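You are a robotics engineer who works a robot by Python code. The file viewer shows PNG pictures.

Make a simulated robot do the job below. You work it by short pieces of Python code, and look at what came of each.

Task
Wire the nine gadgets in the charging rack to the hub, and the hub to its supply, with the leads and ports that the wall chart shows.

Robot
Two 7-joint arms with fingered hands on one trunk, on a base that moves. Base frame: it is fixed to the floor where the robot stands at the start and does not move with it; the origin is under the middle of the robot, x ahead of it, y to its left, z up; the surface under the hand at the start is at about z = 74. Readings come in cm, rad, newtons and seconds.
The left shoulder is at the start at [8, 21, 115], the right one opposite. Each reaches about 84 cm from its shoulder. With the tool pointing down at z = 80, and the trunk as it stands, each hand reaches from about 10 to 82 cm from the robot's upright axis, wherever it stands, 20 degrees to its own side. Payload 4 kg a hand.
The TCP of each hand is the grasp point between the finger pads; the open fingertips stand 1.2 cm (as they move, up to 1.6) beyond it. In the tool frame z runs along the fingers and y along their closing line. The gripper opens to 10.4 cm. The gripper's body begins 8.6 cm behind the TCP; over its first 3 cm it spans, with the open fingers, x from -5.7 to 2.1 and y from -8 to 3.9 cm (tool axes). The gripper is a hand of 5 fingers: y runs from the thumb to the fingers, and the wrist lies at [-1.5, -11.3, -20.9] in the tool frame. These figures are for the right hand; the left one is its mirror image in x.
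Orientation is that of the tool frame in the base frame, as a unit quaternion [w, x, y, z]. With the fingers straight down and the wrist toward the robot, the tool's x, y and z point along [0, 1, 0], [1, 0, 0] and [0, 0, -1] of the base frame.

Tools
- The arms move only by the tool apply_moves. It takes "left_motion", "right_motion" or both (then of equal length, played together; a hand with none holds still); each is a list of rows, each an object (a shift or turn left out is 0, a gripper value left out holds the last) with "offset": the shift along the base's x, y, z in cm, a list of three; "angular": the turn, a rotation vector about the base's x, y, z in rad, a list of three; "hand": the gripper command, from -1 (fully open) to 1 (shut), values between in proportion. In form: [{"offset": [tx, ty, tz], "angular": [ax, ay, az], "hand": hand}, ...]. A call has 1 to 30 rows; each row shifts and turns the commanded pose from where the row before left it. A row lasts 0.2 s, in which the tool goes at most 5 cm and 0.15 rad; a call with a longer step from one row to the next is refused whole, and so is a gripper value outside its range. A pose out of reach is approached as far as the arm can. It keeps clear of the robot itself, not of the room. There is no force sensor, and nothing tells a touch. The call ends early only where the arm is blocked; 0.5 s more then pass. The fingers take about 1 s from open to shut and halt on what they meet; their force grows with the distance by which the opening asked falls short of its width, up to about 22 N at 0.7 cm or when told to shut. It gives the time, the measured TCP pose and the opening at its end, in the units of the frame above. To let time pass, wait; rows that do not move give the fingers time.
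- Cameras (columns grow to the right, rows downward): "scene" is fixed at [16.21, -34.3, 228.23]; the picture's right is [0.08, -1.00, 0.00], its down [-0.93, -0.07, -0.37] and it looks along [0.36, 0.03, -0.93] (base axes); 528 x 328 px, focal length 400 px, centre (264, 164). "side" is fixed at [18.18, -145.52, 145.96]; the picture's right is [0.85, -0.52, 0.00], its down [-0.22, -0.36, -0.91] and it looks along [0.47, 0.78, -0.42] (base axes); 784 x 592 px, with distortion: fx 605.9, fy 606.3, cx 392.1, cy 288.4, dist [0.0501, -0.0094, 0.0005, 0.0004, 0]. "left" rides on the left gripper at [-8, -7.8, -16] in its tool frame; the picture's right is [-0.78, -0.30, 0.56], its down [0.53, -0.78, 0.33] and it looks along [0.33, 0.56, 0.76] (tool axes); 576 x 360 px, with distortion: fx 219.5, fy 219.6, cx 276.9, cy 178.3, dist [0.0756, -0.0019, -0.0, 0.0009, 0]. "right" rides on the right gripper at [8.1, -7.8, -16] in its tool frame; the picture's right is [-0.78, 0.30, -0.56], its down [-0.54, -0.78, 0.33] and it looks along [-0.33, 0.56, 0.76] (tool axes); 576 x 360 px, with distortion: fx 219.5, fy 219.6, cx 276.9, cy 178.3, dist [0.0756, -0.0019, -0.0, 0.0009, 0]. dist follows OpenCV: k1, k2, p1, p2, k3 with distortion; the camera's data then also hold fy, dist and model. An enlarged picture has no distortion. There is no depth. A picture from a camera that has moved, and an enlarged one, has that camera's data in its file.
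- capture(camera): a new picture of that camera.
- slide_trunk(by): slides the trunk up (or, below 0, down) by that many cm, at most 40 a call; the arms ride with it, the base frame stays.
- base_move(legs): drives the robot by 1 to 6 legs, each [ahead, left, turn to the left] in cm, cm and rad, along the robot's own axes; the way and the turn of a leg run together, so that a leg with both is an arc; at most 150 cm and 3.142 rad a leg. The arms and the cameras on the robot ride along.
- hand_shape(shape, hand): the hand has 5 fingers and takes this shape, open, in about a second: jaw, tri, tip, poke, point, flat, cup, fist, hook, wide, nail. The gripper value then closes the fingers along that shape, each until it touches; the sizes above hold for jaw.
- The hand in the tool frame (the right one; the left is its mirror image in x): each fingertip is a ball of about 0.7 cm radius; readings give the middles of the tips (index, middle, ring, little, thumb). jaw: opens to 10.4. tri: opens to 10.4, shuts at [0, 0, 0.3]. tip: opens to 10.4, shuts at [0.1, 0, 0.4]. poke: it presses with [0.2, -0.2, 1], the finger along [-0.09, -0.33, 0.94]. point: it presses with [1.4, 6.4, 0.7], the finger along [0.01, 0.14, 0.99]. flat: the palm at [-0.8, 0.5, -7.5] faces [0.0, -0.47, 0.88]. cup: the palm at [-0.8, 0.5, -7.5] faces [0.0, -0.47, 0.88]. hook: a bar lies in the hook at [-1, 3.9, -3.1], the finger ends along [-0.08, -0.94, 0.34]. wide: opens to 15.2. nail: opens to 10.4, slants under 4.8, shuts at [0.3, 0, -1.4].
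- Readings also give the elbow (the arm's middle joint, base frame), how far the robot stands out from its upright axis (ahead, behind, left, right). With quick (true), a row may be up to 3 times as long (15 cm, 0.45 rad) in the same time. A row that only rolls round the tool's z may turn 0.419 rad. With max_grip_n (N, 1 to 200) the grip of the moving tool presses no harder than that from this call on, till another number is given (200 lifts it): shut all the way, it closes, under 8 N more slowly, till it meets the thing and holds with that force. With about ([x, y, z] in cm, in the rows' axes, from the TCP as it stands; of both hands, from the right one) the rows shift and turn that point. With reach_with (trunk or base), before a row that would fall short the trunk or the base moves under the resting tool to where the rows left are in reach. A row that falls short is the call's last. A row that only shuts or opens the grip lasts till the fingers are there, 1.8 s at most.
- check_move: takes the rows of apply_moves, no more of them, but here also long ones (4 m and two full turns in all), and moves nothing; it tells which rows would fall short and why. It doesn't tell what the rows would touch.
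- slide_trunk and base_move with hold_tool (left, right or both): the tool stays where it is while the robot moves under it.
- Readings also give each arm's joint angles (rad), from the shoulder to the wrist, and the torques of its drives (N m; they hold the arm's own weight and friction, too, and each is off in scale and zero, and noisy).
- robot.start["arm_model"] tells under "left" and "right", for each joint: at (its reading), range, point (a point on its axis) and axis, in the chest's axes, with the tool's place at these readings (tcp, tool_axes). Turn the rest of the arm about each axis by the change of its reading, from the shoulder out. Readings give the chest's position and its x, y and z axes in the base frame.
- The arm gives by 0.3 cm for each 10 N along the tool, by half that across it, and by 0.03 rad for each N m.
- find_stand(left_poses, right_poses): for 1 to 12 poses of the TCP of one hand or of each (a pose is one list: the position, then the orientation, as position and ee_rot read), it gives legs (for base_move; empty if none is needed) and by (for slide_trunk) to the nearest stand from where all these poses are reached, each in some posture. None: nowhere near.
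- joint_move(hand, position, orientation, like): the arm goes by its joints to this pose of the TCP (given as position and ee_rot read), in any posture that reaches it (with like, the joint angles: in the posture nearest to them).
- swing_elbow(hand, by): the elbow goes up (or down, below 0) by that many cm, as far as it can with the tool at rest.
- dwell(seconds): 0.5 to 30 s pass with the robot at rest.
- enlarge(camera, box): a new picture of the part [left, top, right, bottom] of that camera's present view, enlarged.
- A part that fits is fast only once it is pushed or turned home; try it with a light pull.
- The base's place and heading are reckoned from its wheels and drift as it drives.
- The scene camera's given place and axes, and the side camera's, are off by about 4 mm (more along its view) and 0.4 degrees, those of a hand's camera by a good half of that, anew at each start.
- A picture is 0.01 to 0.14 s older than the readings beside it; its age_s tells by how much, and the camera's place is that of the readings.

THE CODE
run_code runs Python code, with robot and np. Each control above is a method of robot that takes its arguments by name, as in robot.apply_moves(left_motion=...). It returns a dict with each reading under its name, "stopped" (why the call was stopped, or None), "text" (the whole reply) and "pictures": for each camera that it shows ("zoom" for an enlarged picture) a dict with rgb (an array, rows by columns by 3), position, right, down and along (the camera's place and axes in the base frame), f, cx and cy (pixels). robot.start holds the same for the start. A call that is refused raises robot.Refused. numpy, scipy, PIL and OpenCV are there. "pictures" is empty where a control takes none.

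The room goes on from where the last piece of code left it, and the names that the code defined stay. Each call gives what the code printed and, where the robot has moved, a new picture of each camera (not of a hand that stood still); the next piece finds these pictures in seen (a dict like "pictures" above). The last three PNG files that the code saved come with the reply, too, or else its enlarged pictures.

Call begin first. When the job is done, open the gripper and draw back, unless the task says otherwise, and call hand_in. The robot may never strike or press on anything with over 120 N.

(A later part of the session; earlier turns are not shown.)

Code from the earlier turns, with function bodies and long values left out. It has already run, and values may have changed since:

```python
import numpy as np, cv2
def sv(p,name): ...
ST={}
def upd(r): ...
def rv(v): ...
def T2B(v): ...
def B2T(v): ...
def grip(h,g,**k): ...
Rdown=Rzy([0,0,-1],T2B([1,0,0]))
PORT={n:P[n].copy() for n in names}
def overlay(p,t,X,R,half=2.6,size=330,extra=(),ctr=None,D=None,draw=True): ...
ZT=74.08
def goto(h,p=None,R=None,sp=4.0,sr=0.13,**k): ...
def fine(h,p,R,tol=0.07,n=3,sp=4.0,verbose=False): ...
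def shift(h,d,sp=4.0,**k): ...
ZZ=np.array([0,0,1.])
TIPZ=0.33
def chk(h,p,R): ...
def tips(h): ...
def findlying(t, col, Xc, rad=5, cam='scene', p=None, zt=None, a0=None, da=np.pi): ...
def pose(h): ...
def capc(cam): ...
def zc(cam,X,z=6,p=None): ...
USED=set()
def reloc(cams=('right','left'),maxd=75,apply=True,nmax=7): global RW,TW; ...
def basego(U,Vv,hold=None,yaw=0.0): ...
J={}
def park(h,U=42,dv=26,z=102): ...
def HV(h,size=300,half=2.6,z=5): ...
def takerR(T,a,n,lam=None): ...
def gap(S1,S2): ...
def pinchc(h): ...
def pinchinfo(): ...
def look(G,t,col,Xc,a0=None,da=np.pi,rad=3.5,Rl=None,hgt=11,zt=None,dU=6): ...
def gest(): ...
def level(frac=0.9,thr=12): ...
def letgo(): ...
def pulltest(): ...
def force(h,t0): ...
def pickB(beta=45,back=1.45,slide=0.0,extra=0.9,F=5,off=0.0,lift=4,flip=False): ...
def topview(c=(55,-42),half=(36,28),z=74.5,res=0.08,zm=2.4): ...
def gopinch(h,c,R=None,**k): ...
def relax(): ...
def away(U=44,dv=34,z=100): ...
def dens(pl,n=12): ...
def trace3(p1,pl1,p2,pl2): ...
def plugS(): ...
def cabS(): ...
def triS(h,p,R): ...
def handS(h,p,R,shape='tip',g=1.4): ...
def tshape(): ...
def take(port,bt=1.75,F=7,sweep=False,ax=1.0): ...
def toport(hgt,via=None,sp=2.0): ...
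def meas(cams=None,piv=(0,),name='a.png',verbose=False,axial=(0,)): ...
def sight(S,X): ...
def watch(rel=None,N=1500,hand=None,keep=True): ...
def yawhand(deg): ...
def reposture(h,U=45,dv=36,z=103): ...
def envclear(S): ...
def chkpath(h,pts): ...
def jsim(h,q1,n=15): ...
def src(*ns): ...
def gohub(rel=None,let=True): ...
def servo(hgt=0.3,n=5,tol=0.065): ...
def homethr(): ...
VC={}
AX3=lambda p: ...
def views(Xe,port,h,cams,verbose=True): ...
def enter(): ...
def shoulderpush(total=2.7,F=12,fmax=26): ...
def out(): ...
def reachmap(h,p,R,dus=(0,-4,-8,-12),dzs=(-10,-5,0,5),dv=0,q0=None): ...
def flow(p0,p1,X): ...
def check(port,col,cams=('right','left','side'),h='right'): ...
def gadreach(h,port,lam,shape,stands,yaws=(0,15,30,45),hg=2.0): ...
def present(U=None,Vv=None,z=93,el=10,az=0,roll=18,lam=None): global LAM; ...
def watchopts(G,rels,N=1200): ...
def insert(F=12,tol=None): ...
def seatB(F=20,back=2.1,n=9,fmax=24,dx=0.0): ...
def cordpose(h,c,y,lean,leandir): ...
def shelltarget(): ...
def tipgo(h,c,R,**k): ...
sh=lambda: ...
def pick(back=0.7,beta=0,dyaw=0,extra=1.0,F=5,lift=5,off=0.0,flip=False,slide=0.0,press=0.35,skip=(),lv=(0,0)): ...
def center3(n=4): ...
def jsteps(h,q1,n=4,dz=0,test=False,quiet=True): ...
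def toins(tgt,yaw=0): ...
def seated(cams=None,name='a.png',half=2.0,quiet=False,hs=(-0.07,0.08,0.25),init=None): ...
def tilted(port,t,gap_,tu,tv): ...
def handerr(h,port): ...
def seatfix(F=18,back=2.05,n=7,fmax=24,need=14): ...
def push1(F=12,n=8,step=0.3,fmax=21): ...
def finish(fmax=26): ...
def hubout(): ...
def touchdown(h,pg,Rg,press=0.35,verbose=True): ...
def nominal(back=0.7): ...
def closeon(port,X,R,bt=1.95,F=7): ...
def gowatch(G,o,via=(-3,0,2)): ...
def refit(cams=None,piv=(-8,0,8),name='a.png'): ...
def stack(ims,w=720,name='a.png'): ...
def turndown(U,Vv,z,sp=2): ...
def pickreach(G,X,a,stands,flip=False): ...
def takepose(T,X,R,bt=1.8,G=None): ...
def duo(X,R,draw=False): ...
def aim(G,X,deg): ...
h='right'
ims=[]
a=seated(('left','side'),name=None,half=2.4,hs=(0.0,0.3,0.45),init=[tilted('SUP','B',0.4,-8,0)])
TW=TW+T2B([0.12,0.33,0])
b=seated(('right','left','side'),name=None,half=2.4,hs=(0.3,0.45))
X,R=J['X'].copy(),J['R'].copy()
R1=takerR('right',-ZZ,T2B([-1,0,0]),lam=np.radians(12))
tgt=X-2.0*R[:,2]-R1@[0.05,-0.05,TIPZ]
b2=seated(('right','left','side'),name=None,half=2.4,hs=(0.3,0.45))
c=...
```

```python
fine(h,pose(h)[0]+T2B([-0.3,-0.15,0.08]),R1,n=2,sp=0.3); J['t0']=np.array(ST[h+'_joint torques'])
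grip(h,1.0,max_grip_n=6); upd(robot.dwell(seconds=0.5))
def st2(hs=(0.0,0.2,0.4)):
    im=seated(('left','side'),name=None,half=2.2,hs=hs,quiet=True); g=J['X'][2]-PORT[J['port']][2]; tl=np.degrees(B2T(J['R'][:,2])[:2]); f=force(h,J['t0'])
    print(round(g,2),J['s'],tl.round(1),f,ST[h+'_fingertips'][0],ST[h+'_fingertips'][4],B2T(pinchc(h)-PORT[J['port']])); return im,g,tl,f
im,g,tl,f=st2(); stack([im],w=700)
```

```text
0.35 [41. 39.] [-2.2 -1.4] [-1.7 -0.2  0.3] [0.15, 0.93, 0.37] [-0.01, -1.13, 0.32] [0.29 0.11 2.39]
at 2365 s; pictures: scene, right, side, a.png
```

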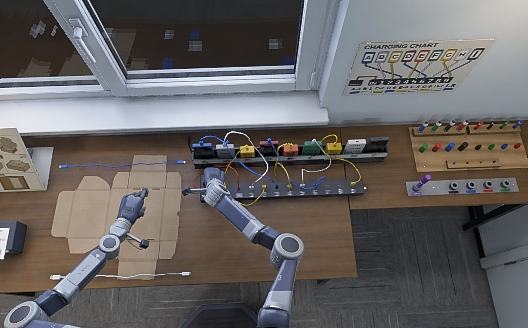

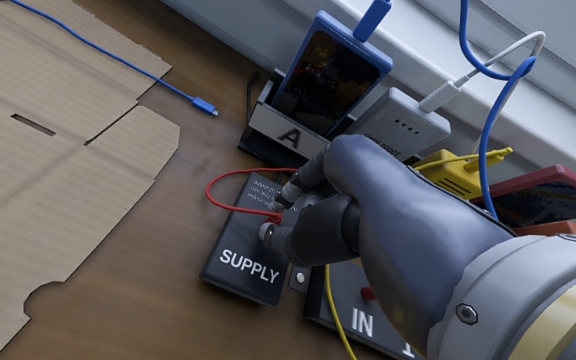

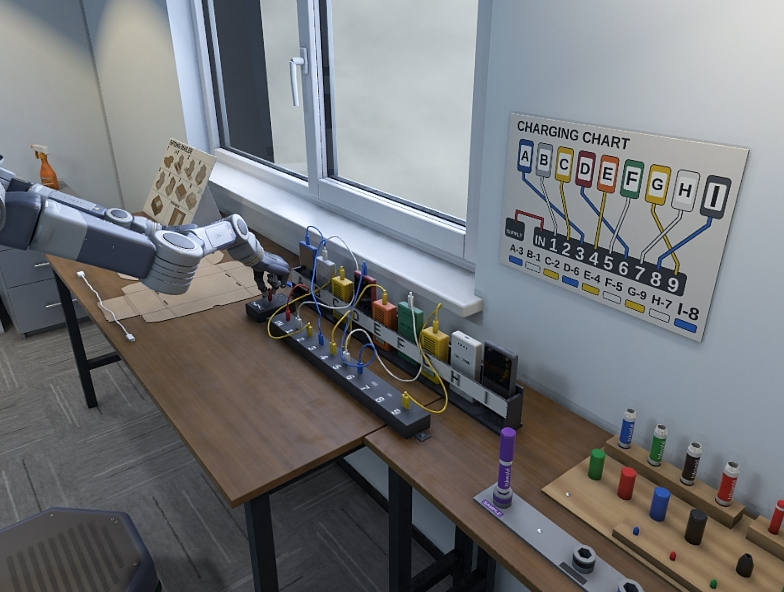

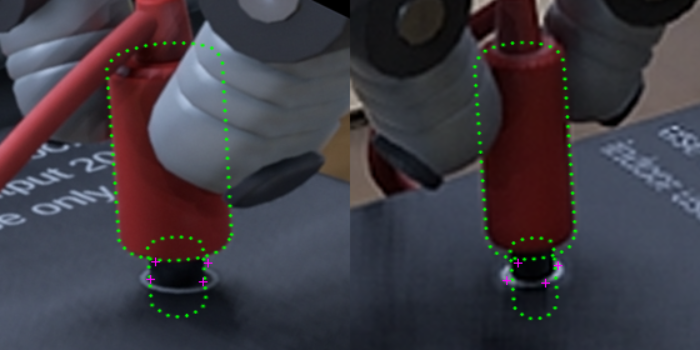

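```python
grip(h,1.0,max_grip_n=12); ims=[]; im,g,tl,f=st2()
for i in range(6):
    cor=np.clip(np.radians(tl)*1.8*0.7,-0.12,0.12)*(np.abs(tl)>2)
    shift(h,T2B([cor[0],cor[1],-0.25 if g>0.1 else -0.15]),sp=0.16); im,g,tl,f=st2(); ims.append(im); ft=np.array(ST[h+'_fingertips'])
    if (g<0.05 and -f[2]>8) or -f[2]>17 or np.abs(tl).max()>8 or ft[0,1]-ft[4,1]<1.5: break
stack([np.hstack(ims[-2:])],w=1120)
```

```text
0.35 [42. 37.] [-2.  -1.2] [-2.6 -1.6  3. ] [0.15, 0.93, 0.37] [-0.01, -1.13, 0.32] [0.28 0.1  2.4 ]
0.38 [42. 42.] [-3.5 -0.5] [-0.6  0.1 -2.9] [0.15, 0.93, 0.37] [-0.01, -1.13, 0.32] [0.34 0.12 2.42]
0.36 [41. 40.] [-2.   0.1] [-2.2 -1.4 -6. ] [0.15, 0.93, 0.37] [-0.01, -1.13, 0.32] [0.25 0.12 2.34]
0.34 [39. 36.] [-2.1 -0.5] [-2.6 -0.9 -7.1] [0.15, 0.93, 0.37] [-0.02, -0.99, 0.24] [0.25 0.15 2.32]
0.3 [38. 37.] [-1.8 -1.7] [  0.7   1.  -12.1] [0.15, 0.93, 0.37] [-0.02, -0.99, 0.24] [0.28 0.2  2.09]
-0.06 [35. 34.] [-1.2 -3.8] [-3.  -1.  -8.1] [0.15, 0.93, 0.37] [-0.02, -0.99, 0.24] [0.19 0.09 1.8 ]
at 2369 s; pictures: scene, right, side, a.png
```

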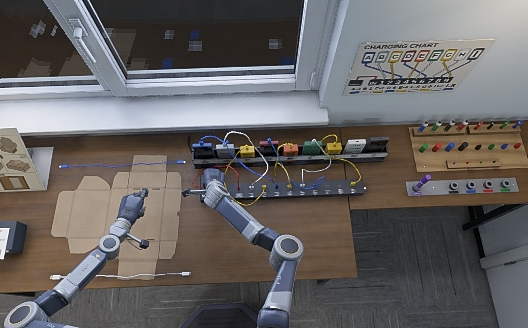

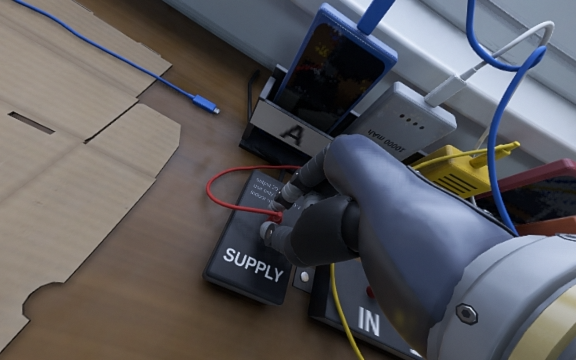

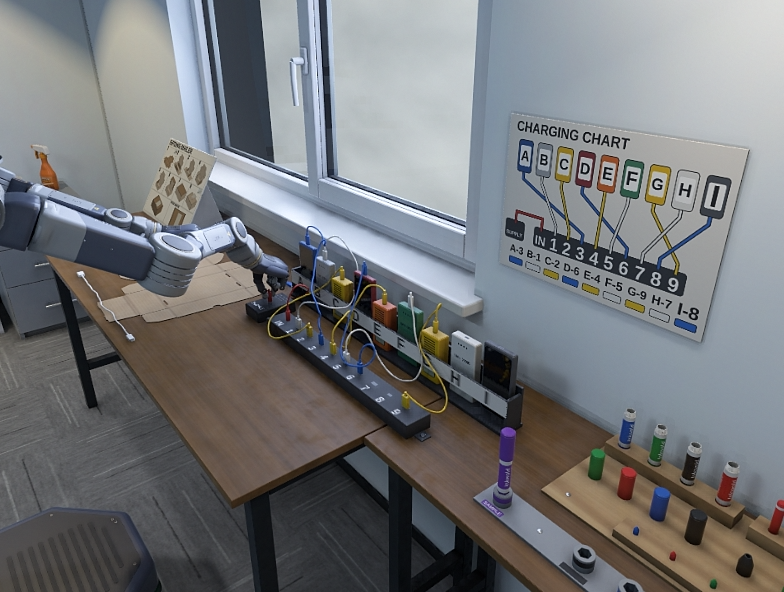

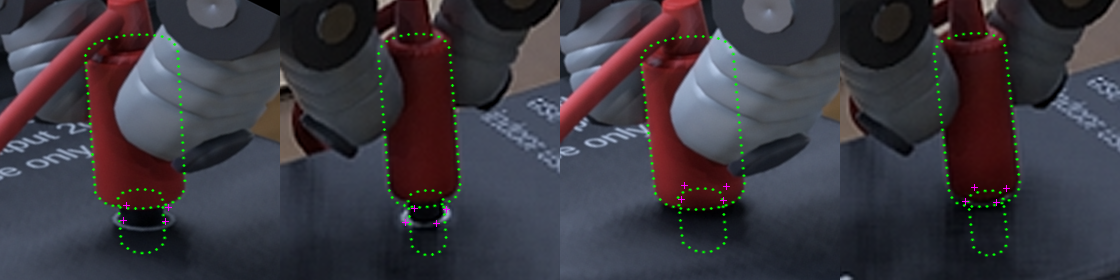

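```python
shift(h,T2B([0,-0.05,-0.08]),sp=0.16); st2(); shift(h,[0,0,0.2]); grip(h,0.55); shift(h,[0,0,0.8])
shift(h,T2B([0,-1.2,2.2]),sp=1); shift(h,T2B([-1,-1,3]),sp=1.5); shift(h,T2B([-6,0,4]),sp=2)
b=seated(('right','left','side'),name='a.png',half=2.2); USED.add('SUP')
shift(h,T2B([-8,-6,8]),sp=3); shift('left',T2B([-5,0,14]),sp=3); park('right',U=42,dv=26); park('left',U=42,dv=26); print(ST['left_joint angles'],ST['right_joint angles'])
```

```text
-0.14 [34. 36.] [-1.1 -2.2] [-3.7 -1.6 -7.9] [0.15, 0.93, 0.37] [-0.02, -0.99, 0.24] [0.12 0.14 1.71]
seated: gap -0.11 [41. 52. 60.] tip-port [-0.    0.03 -1.03] tilt(U,V) [-0.7 -0.7] yaw 
[1.286, 1.78, -1.522, 2.079, 1.271, -1.084, 0.934] [1.251, 1.37, -1.299, 2.1, 1.07, -1.436, 0.764]
at 2384 s; pictures: scene, right, left, side, a.png
```

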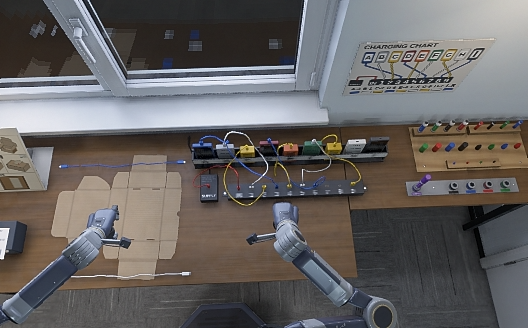

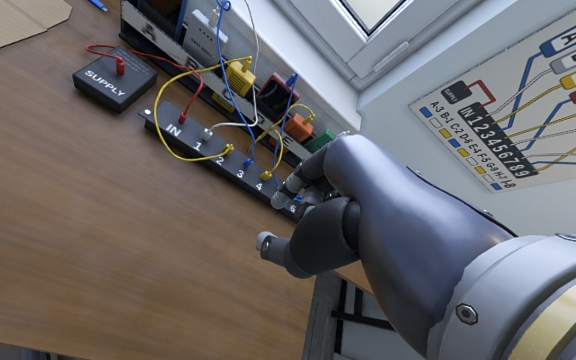

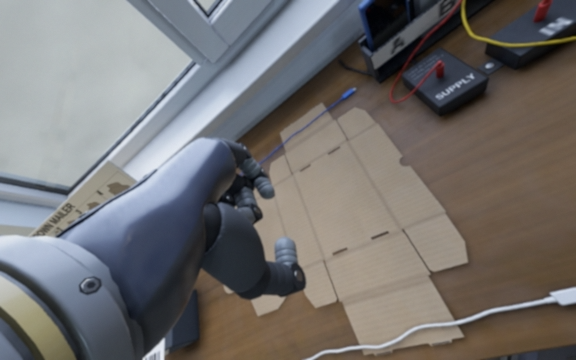

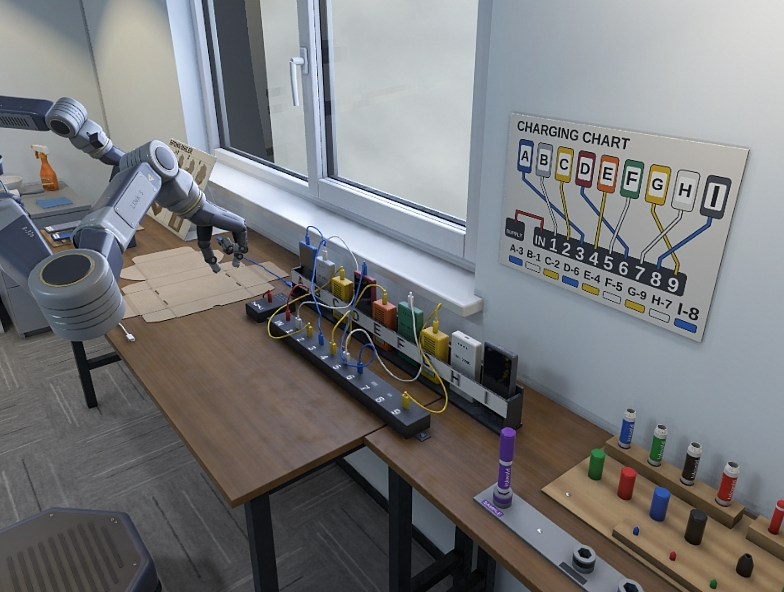

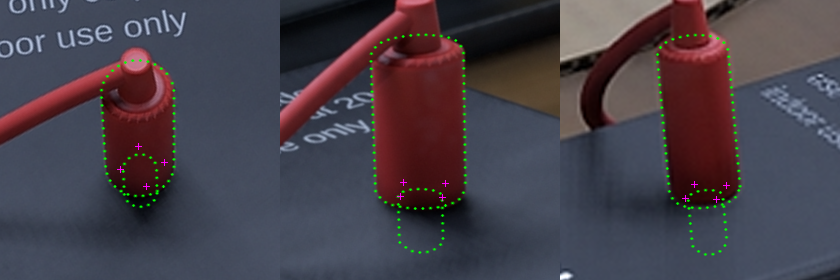

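```python
s,X,a_=findlying('A','white',T2B([30,41,ZT]),4); print(s,B2T(X),B2T(a_))
basego(-9,16)
im=look('left','A','white',T2B([30,41,ZT+.4]),a0=T2B([0,1,0]),da=0.6,rad=3.0); print(B2T(J['X']),B2T(J['R'][:,2]),ST['left_joint angles']); stack([im],w=600)
```

```text
0.45623827 [32.38 45.92 74.56] [-0.67  0.74  0.  ]
base [-9.15 14.42  0.01] stopped in leg 2: the robot was blocked (the scanner: something stands in the base's way); the commanded pose is now the measured one
lying [31.27 40.71 74.48] [0.03 1.   0.  ] [141.]
coarse 1.02
[31.27 40.71 74.48] [0.03 1.   0.  ] [1.438, 1.417, -1.976, 1.892, 0.813, -0.724, 0.798]
at 2393 s; pictures: scene, right, left, side, a.png
```

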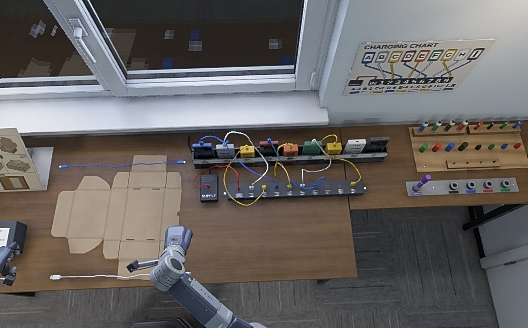

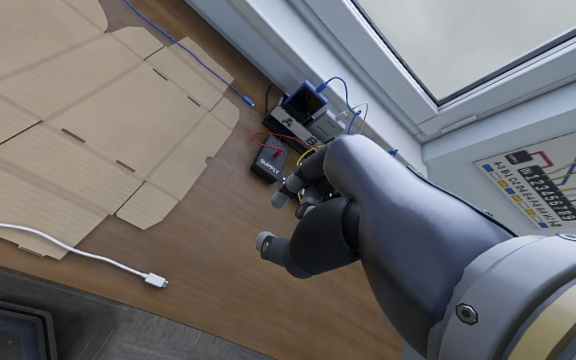

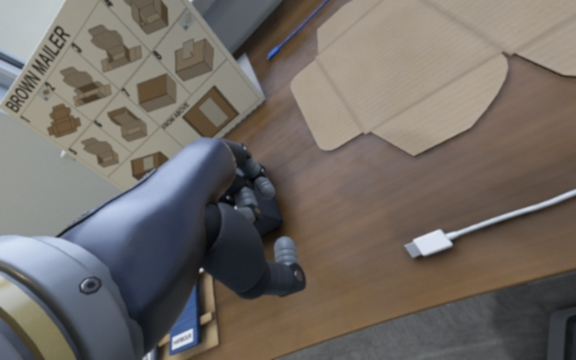

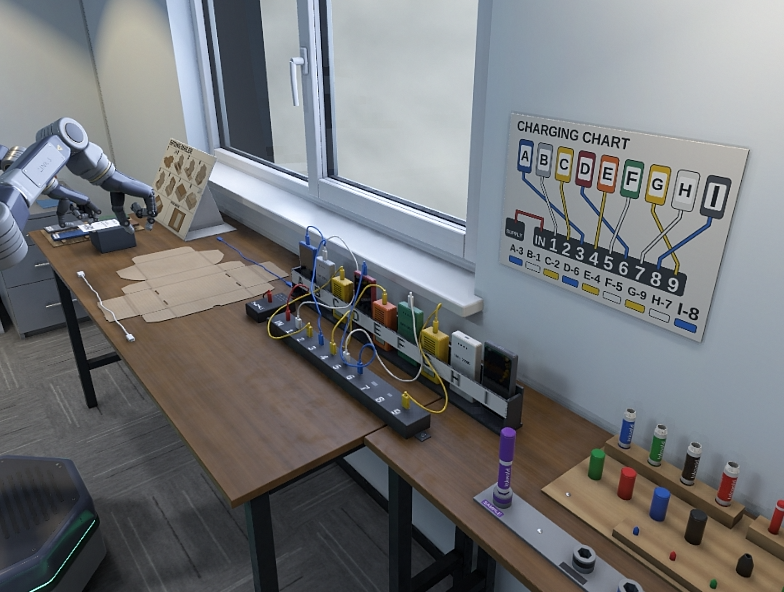

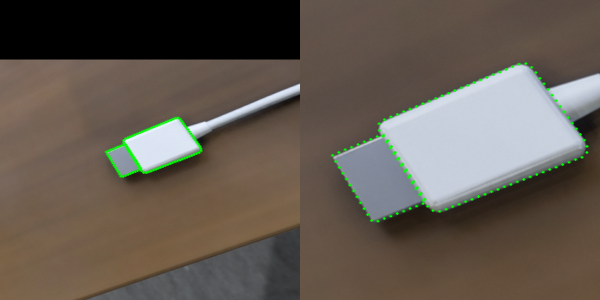

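```python
im=pick(back=0.8,extra=0.8,lv=(1,-2),F=6); ims=[im]
if im is not None and ST['left_opening']>0.9:
    shift('left',T2B([5,-10,10]),sp=2); goto('left',T2B([39,20,102]),Rdown,sp=2); print(ST['left_opening']); ims.append(HV('left',280))
stack([np.hstack(ims)],w=840)
```

```text
clear {'sill': 47.86, 'wall': 51.61, 'sup': 56.04, 'rack': 60.73}
corr [ 0.26 -0.15  0.  ] [78.]
down [ 0.12  0.05 -0.17] [0.62, 0.7]
opening 1.24 [-0.27, 1.4, -1.37] [-0.27, -1.38, -1.49]
1.24
at 2408 s; pictures: scene, left, side, a.png
```

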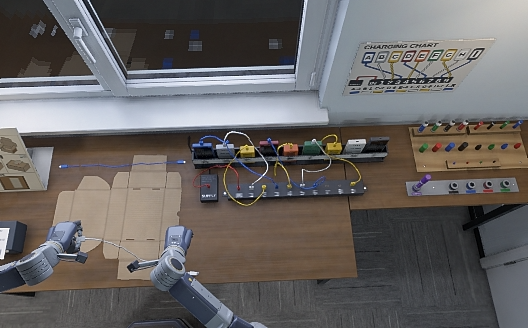

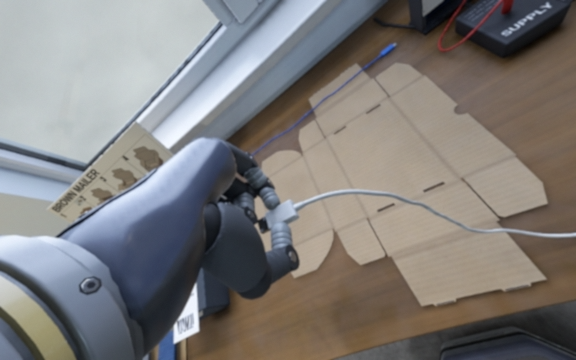

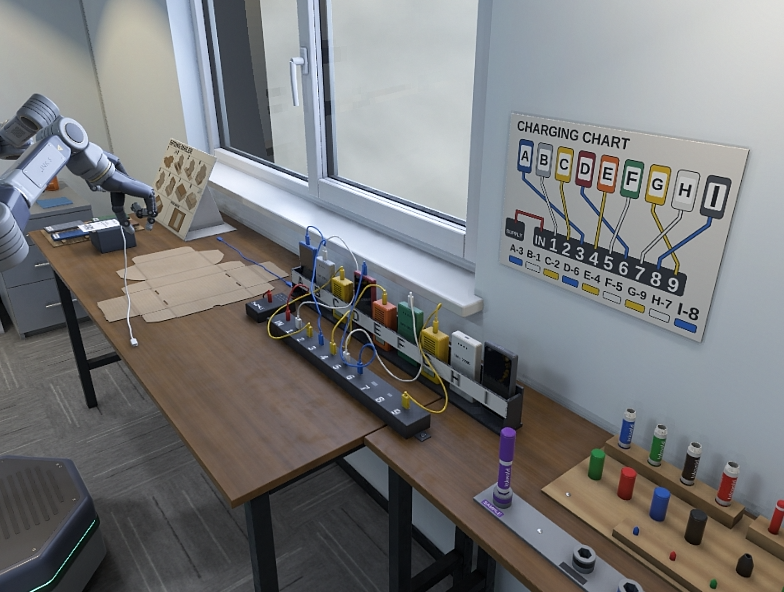

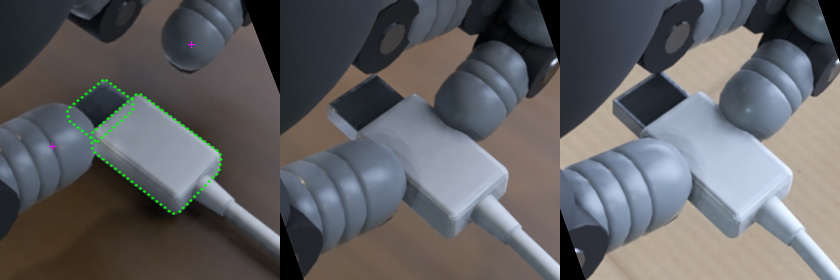

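```python
basego(-9,-14,hold='left'); print(B2T(pose('left')[0]),B2T(pose('right')[0]),ST['left_joint angles'])
way=[T2B([39,10,110]),T2B([38,1,116]),T2B([37,-7,121]),T2B([38,-9,128])]
c=chkpath('left',[(w,Rdown) for w in way]); print(c)
if c.startswith('every'):
    for w in way: goto('left',w,Rdown,sp=1.5)
    upd(robot.dwell(seconds=1.5)); print(ST['left_opening'],ST['left_joint angles']); stack([HV('left',280)],w=300)
```

```text
base [ -8.87 -13.6    0.  ] None
[ 39.21  20.14 101.72] [ 36.15 -39.12 101.43] [1.286, 1.234, -1.145, 1.881, 1.075, -1.47, 0.405]
left hand would fall short: row 4 (row 4: the arm would meet the robot's body; short by 2.8 cm and 0.0 rad; the last pose is in reach with the trunk moved by 5.0 cm; with reach_with the robot looks for a place from which the rows are in reach)
at 2414 s; pictures: scene, right, side
```

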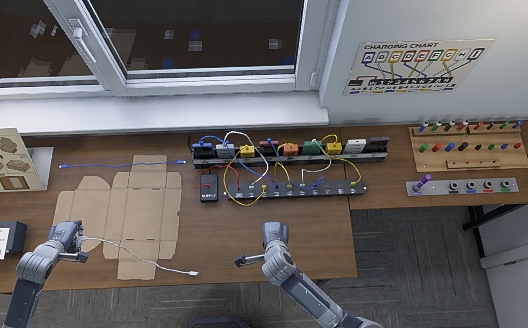

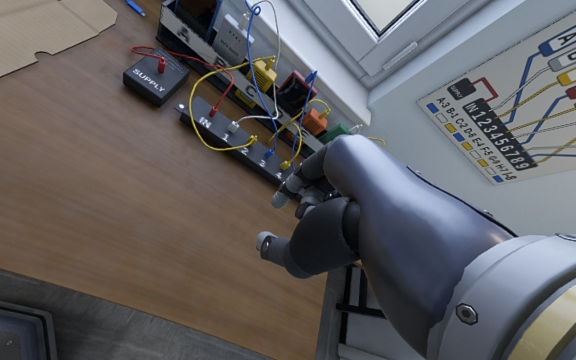

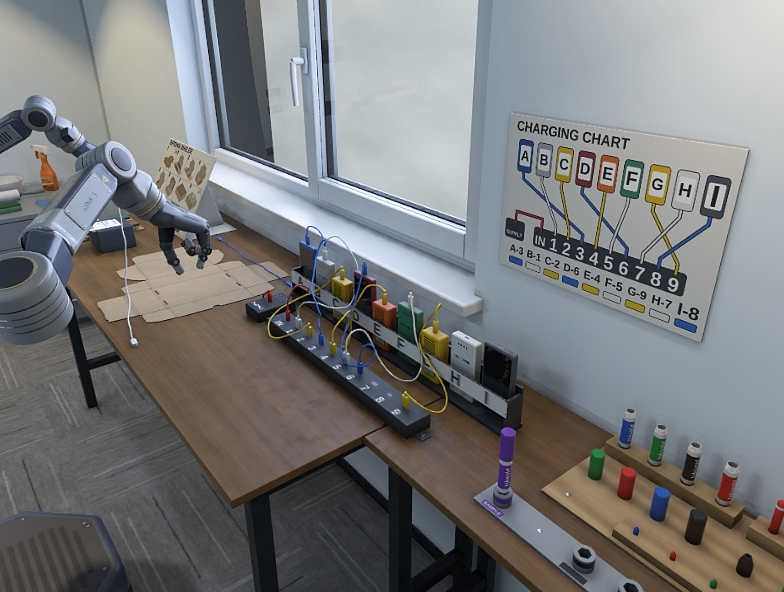

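```python
Rp=lambda d: rv(T2B([0,-np.radians(d),0]))@Rdown
print(B2T(Rp(40)[:,2]))
way=[(T2B([40,10,110]),Rp(15)),(T2B([40,1,116]),Rp(28)),(T2B([40,-7,121]),Rp(36)),(T2B([41,-9,127]),Rp(40))]
c=chkpath('left',way); print(c)
if c.startswith('every'):
    for w,R_ in way: goto('left',w,R_,sp=1.5,sr=0.08)
    upd(robot.dwell(seconds=1.5)); print(ST['left_opening'],ST['left_joint angles']); stack([HV('left',280)],w=300)
```

```text
[ 0.64  0.   -0.77]
every row is in reach
1.19 [0.37, 1.827, -1.012, 1.972, 0.63, -1.84, 1.229]
at 2426 s; pictures: scene, left, side, a.png
```

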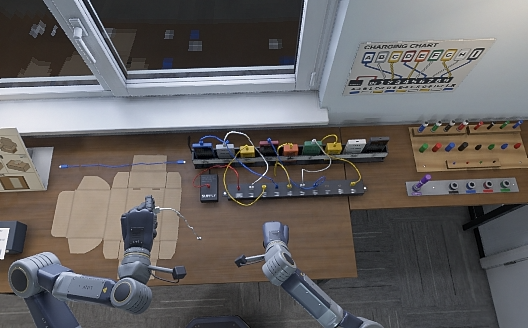

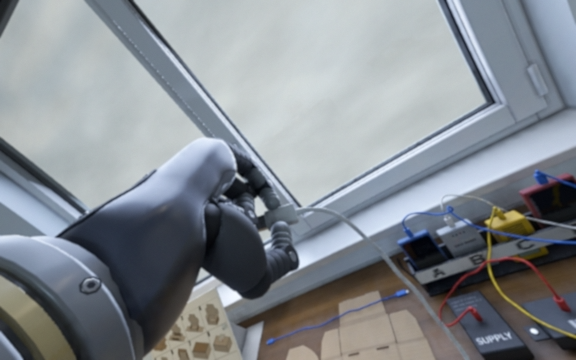

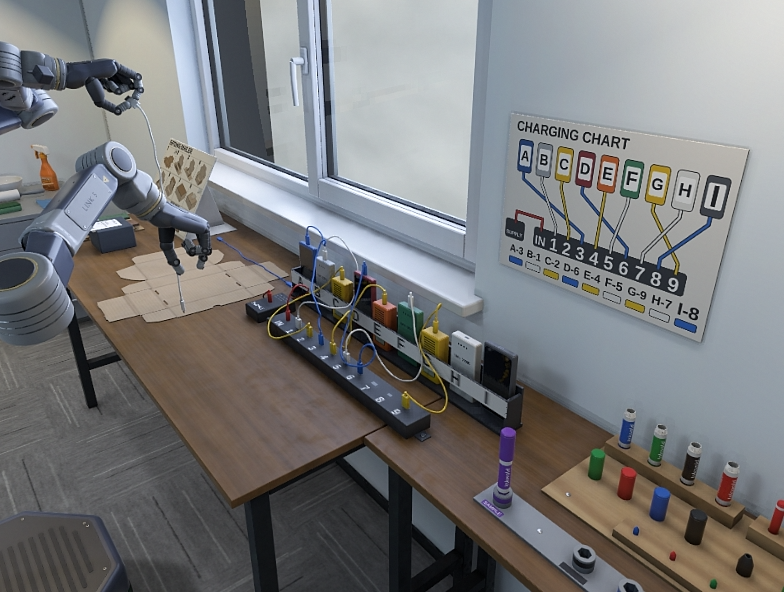

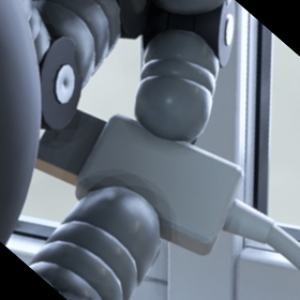

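```python
basego(-8,-33); upd(robot.dwell(seconds=2)); p0=B2T(pose('left')[0]); print(p0)
goto('left',T2B([44,p0[1],127]),Rp(40),sp=0.8); upd(robot.dwell(seconds=2.5))
for d,pt in(([0,0,-4.5],40),([0,-3,-2],38),([0,-5,-3],34),([0,-5,-5],28)):
    goto('left',pose('left')[0]+T2B(d),Rp(pt),sp=0.8,sr=0.05)
print(B2T(pose('left')[0]),ST['left_opening'],ST['left_joint angles'])
sv(topview(c=(47,-40),half=(26,20),res=0.07,zm=3),'b.png')
```

```text
base [ -8.43 -33.22  -0.  ] None
[ 41.31 -28.68 126.85]
[ 44.05 -41.85 112.74] 1.2 [-0.04, 1.587, -1.36, 1.662, 0.442, -1.777, 1.44]
at 2446 s; pictures: scene, right, left, side, b.png
```

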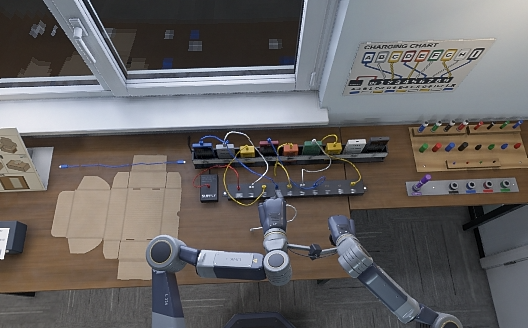

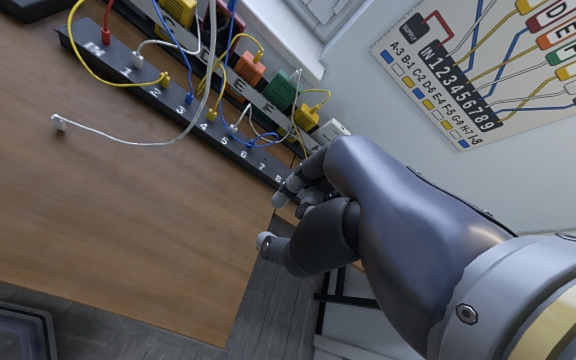

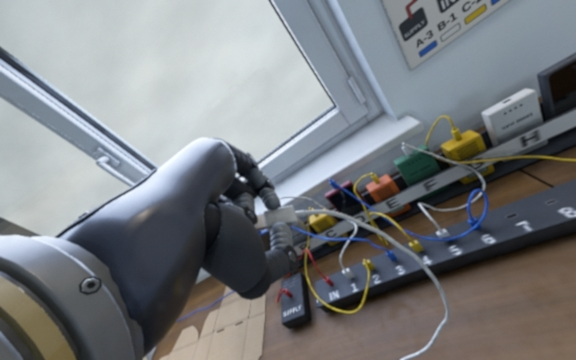

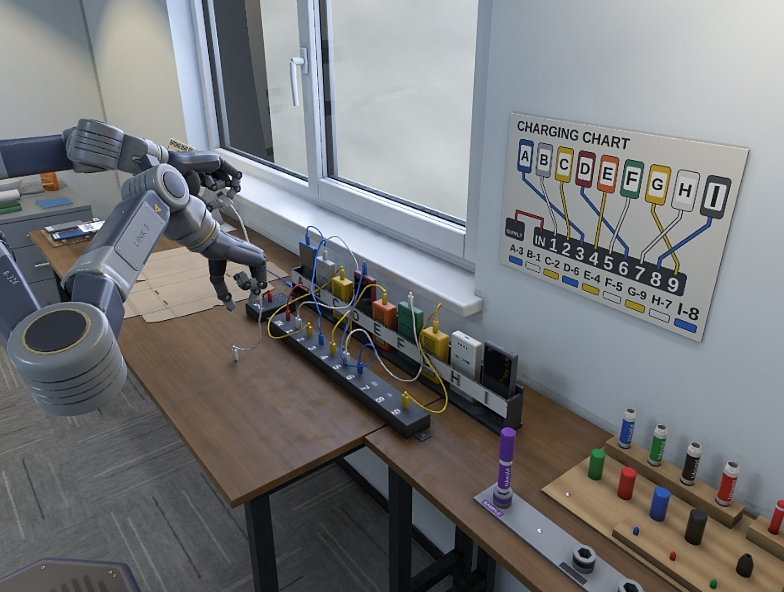

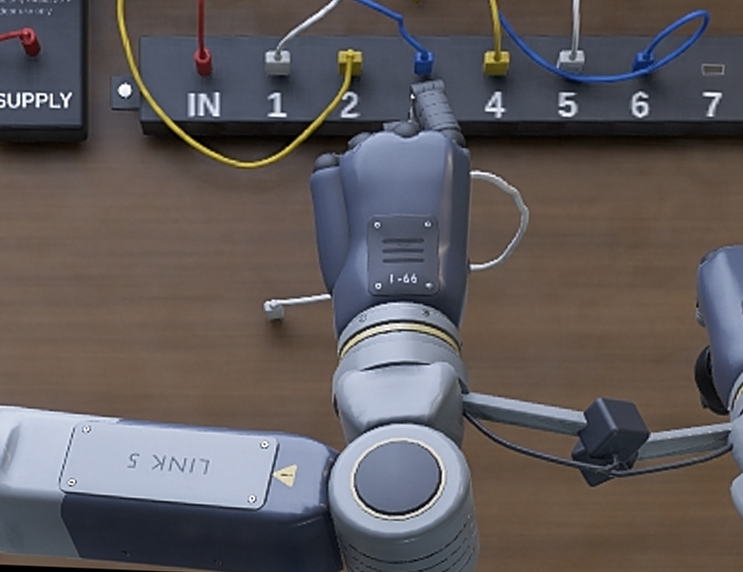

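```python
basego(-8,-50,hold='left'); shift('right',T2B([2,-6,0]),sp=3)
goto('left',T2B([44,-54,111]),Rp(24),sp=1,sr=0.05); goto('left',T2B([44,-58,106]),Rp(20),sp=1,sr=0.05)
print(ST['left_opening'],ST['left_joint angles']); reloc()
sv(topview(c=(47,-44),half=(26,20),res=0.07,zm=3),'b.png')
```

```text
base [ -8.01 -49.37   0.  ] None
1.21 [-0.026, 1.468, -1.391, 1.641, 0.463, -1.73, 1.456]
reloc [0.61 0.56] 0.86 [('r7', 0.06), ('r8', 0.06), ('rH', 0.24), ('rI', 0.32), ('l7', 0.06), ('l8', 0.09), ('lH', 0.04), ('lI', 0.06)]
at 2457 s; pictures: scene, right, left, side, b.png
```

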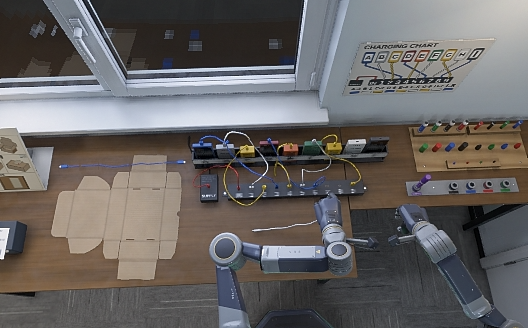

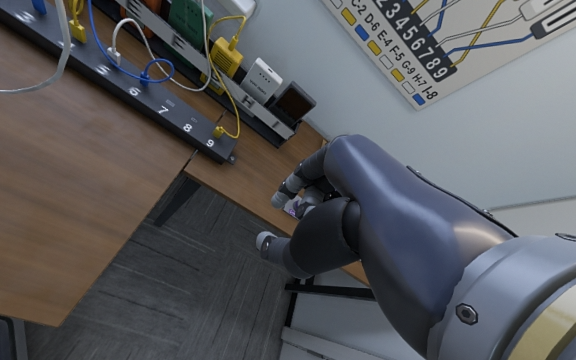

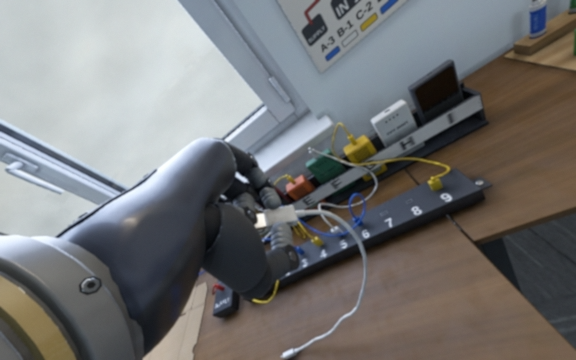

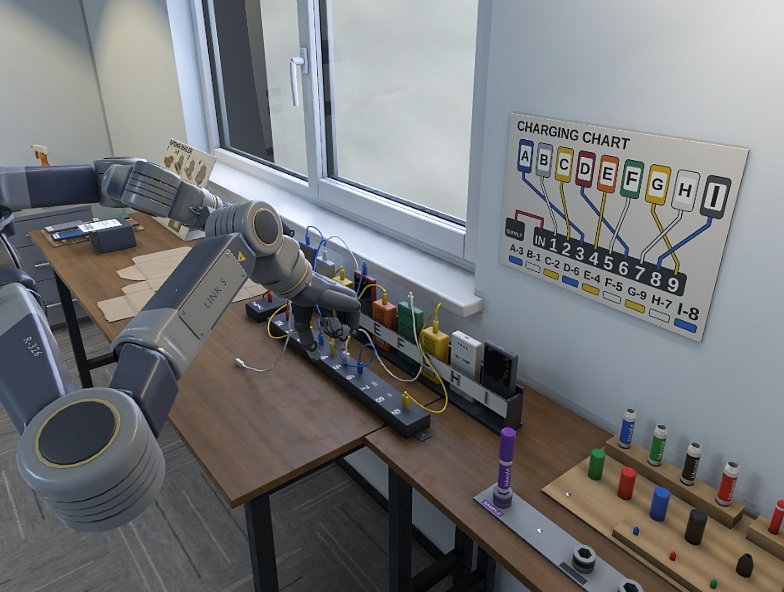

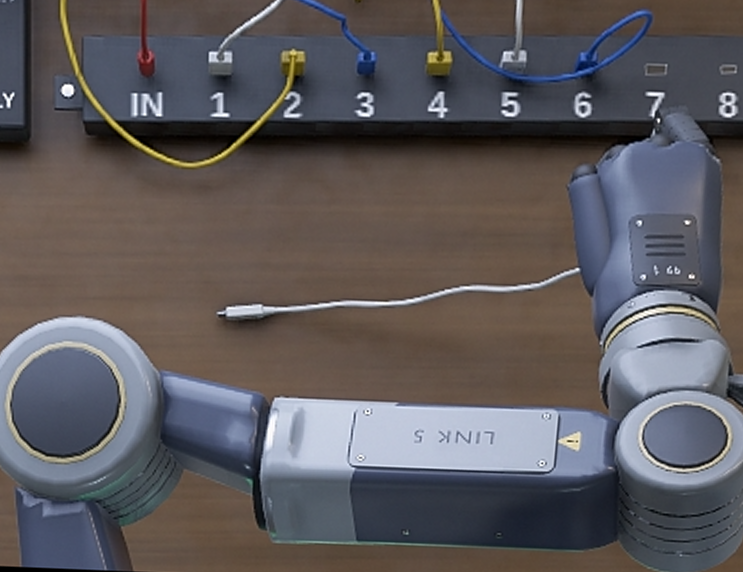

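```python
nominal(0.8); im2=present(U=41.5,Vv=-52,lam=22); stack([im2])
```

```text
open 1.21 T [1.606, 0.646, -1.321, 1.953, 1.401, -1.395, 1.881]
gfit [59. 82.] [ 41.47 -51.38  93.39] axis [-0.12  0.9   0.43] pinch at [-0.04 -0.6  -1.16] off [-0.32  0.18]
at 2465 s; pictures: scene, right, left, side, a.png
```

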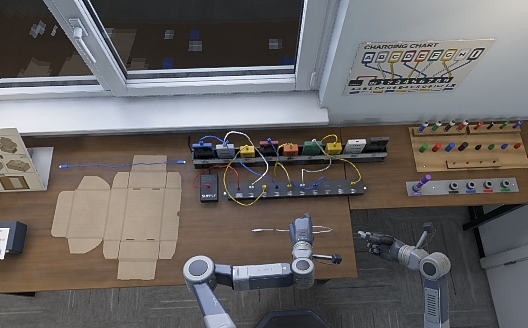

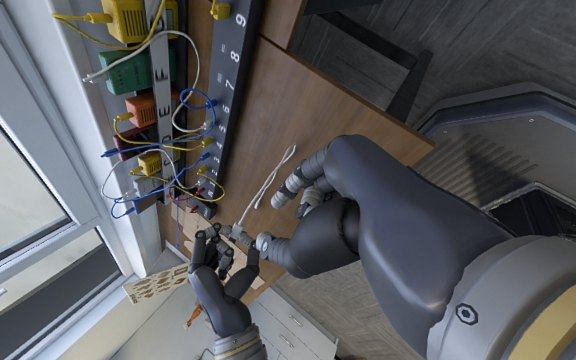

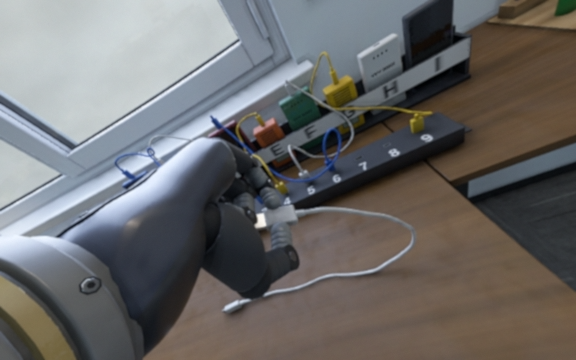

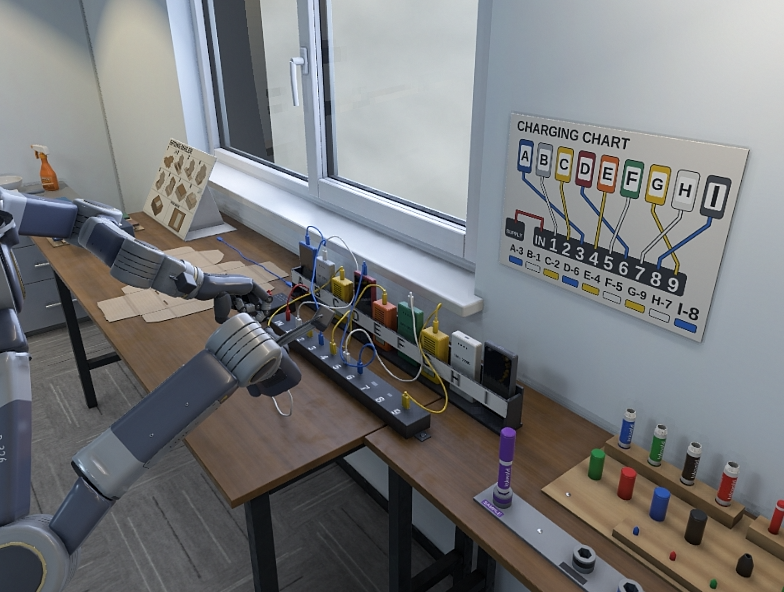

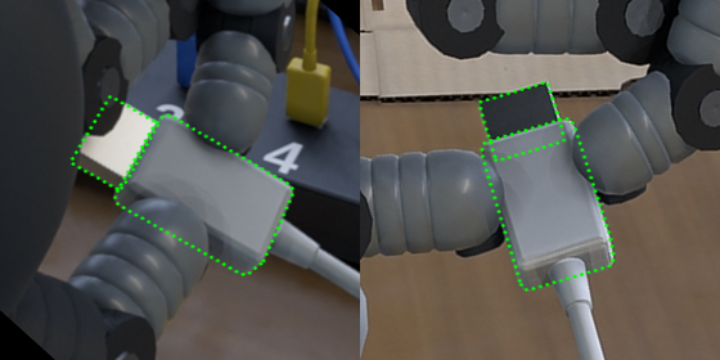

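```python
im=level(frac=0.75); stack([im]); X,R=gest(); pT,RTk=takepose('right',X,R,2.05)
print(gap(handS('left',*pose('left'),'nail',1.42),handS('right',pT,RTk,'tip',1.15)),chk('right',pT,RTk))
```

```text
gfit [48. 69.] [ 41.34 -51.35  92.94] axis [-0.06  1.   -0.01] pinch at [ 0.01 -0.29 -1.21] off [-0.33  0.07]
0.39216960470229867 every row is in reach
at 2468 s; pictures: scene, left, side, a.png
```

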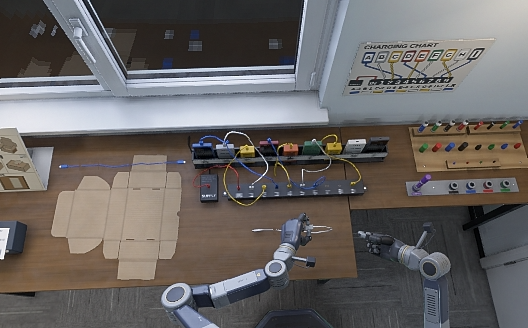

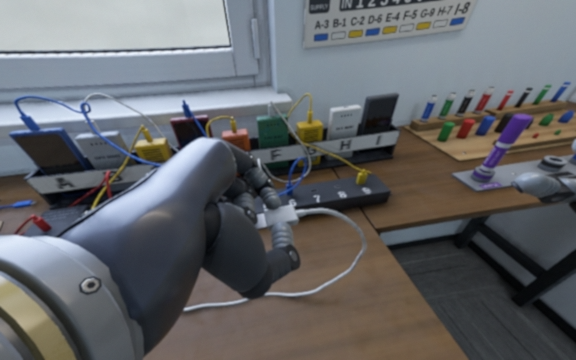

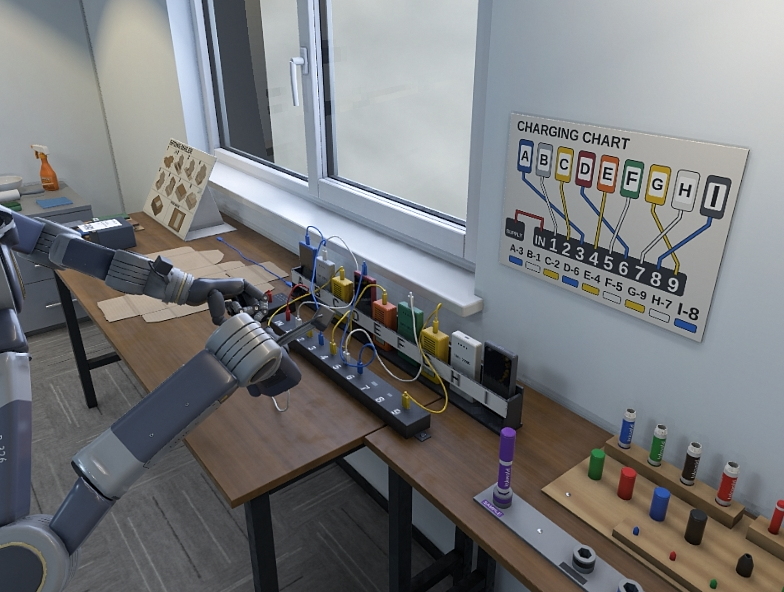

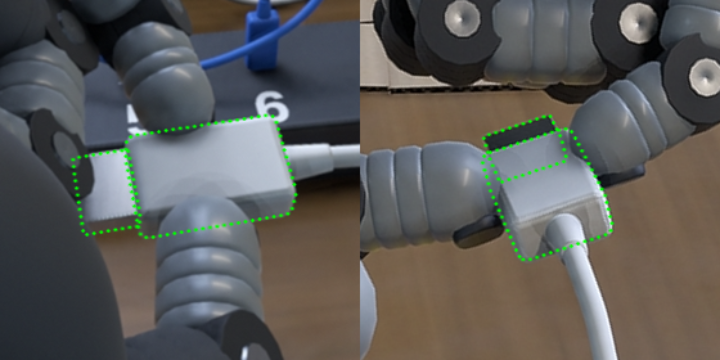

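```python
im=take('7',bt=2.0,sweep=True,ax=1.0)
if im is not None: sv(im,'a.png')
print('h' in J, ST['right_joint angles'])
```

```text
gap 0.37 0.82 every row is in reach
gfit [34. 38.] [ 41.45 -51.29  92.78] axis [-0.01  1.   -0.02] pinch at [ 0.04 -0.44 -1.27] off [-0.15  0.08]
T 0.27 [[0.19, 0.66, 0.41], [-0.85, -0.37, -5.66]] [0.03, -1.23, 0.3]
True [1.316, 0.536, -1.637, 1.831, 1.169, -0.846, 2.035]
at 2477 s; pictures: scene, right, side, a.png
```

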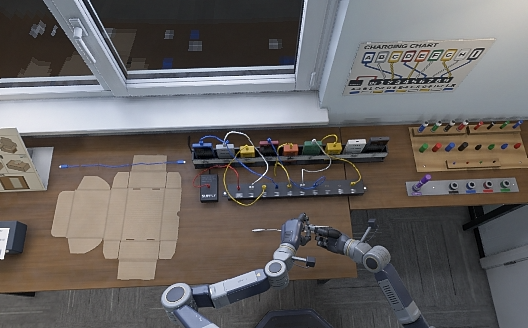

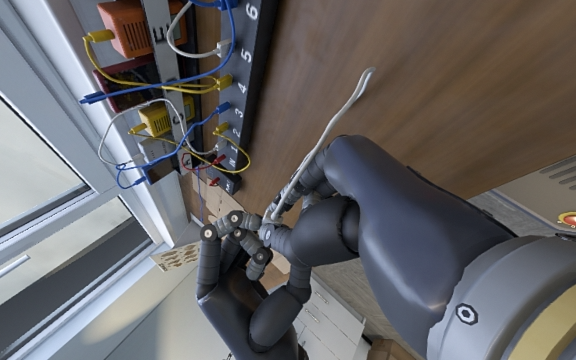

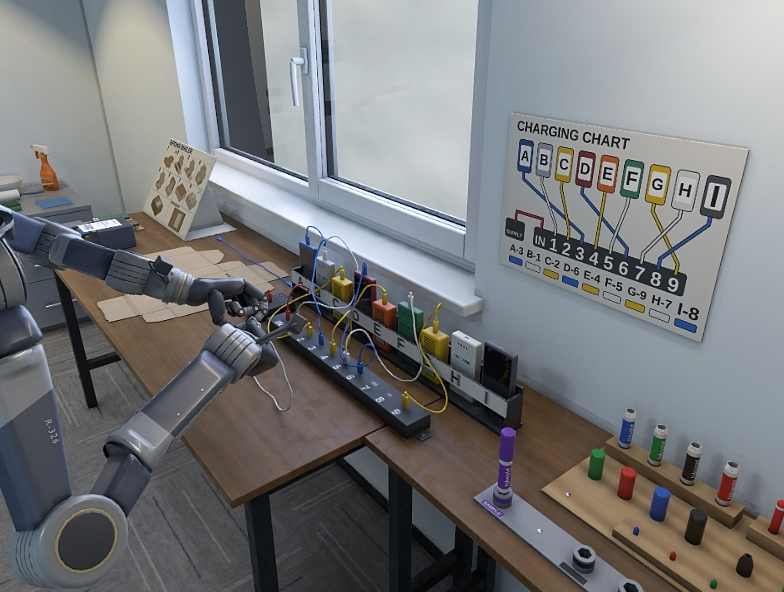

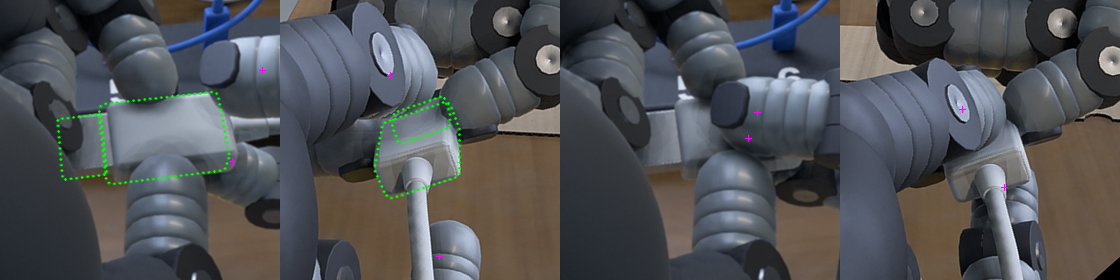

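```python
letgo(); VC.clear(); J['yaw']=0
if turndown(47,-61,92):
    print(toport(3,via=[-9,-2,3]),toport(2,via=[-5,-1.5,0]))
    watch(rel=[-25,18,14]); toport(2,via=[-1,-1,0],sp=1); toport(1.8,sp=0.6); J['cams']=('right','left','side','scene'); a=meas(piv=(-12,0,12),verbose=True,name=None); pinchinfo(); print(ST['right_joint angles'])
    X=PORT['7']+[0,0,3]; stack([a,np.hstack([overlay(zc(c,X,z),J['t'],J['X'],J['R'],half=8,size=380,draw=False,ctr=X) for c,z in(('right',2),('left',2.5),('side',6))])],w=1120)
```

```text
T open 0.12
[0.915, 1.243, -1.602, 1.761, 0.908, -0.925, 1.105] [ 14.49 -94.9  109.31]
True True
watch cam at [-24.95  17.21  14.33] [  8.12 -26.17  89.51]
  right [('H', [-0.01, 0.16, -0.19], 128), ('I', [0.0, 0.1, -0.2], 200)]
  left [('7', [0.06, -0.02, 0.13], 213)]
[ 38. 111.  69.  31.] [] lean 22.2 tip-port [-0.25 -0.01  2.29] tilt(U,V) [-3.  -1.6] yaw 5.4
tips tool [0.19, 0.66, 0.41] [-0.05, -1.09, 0.34] in plug [ 0.02  0.85 -1.6 ] [-0.06 -0.91 -1.48]
[0.555, 1.168, -1.546, 0.937, 1.251, -0.614, 0.555]
at 2495 s; pictures: scene, right, left, side, a.png
```

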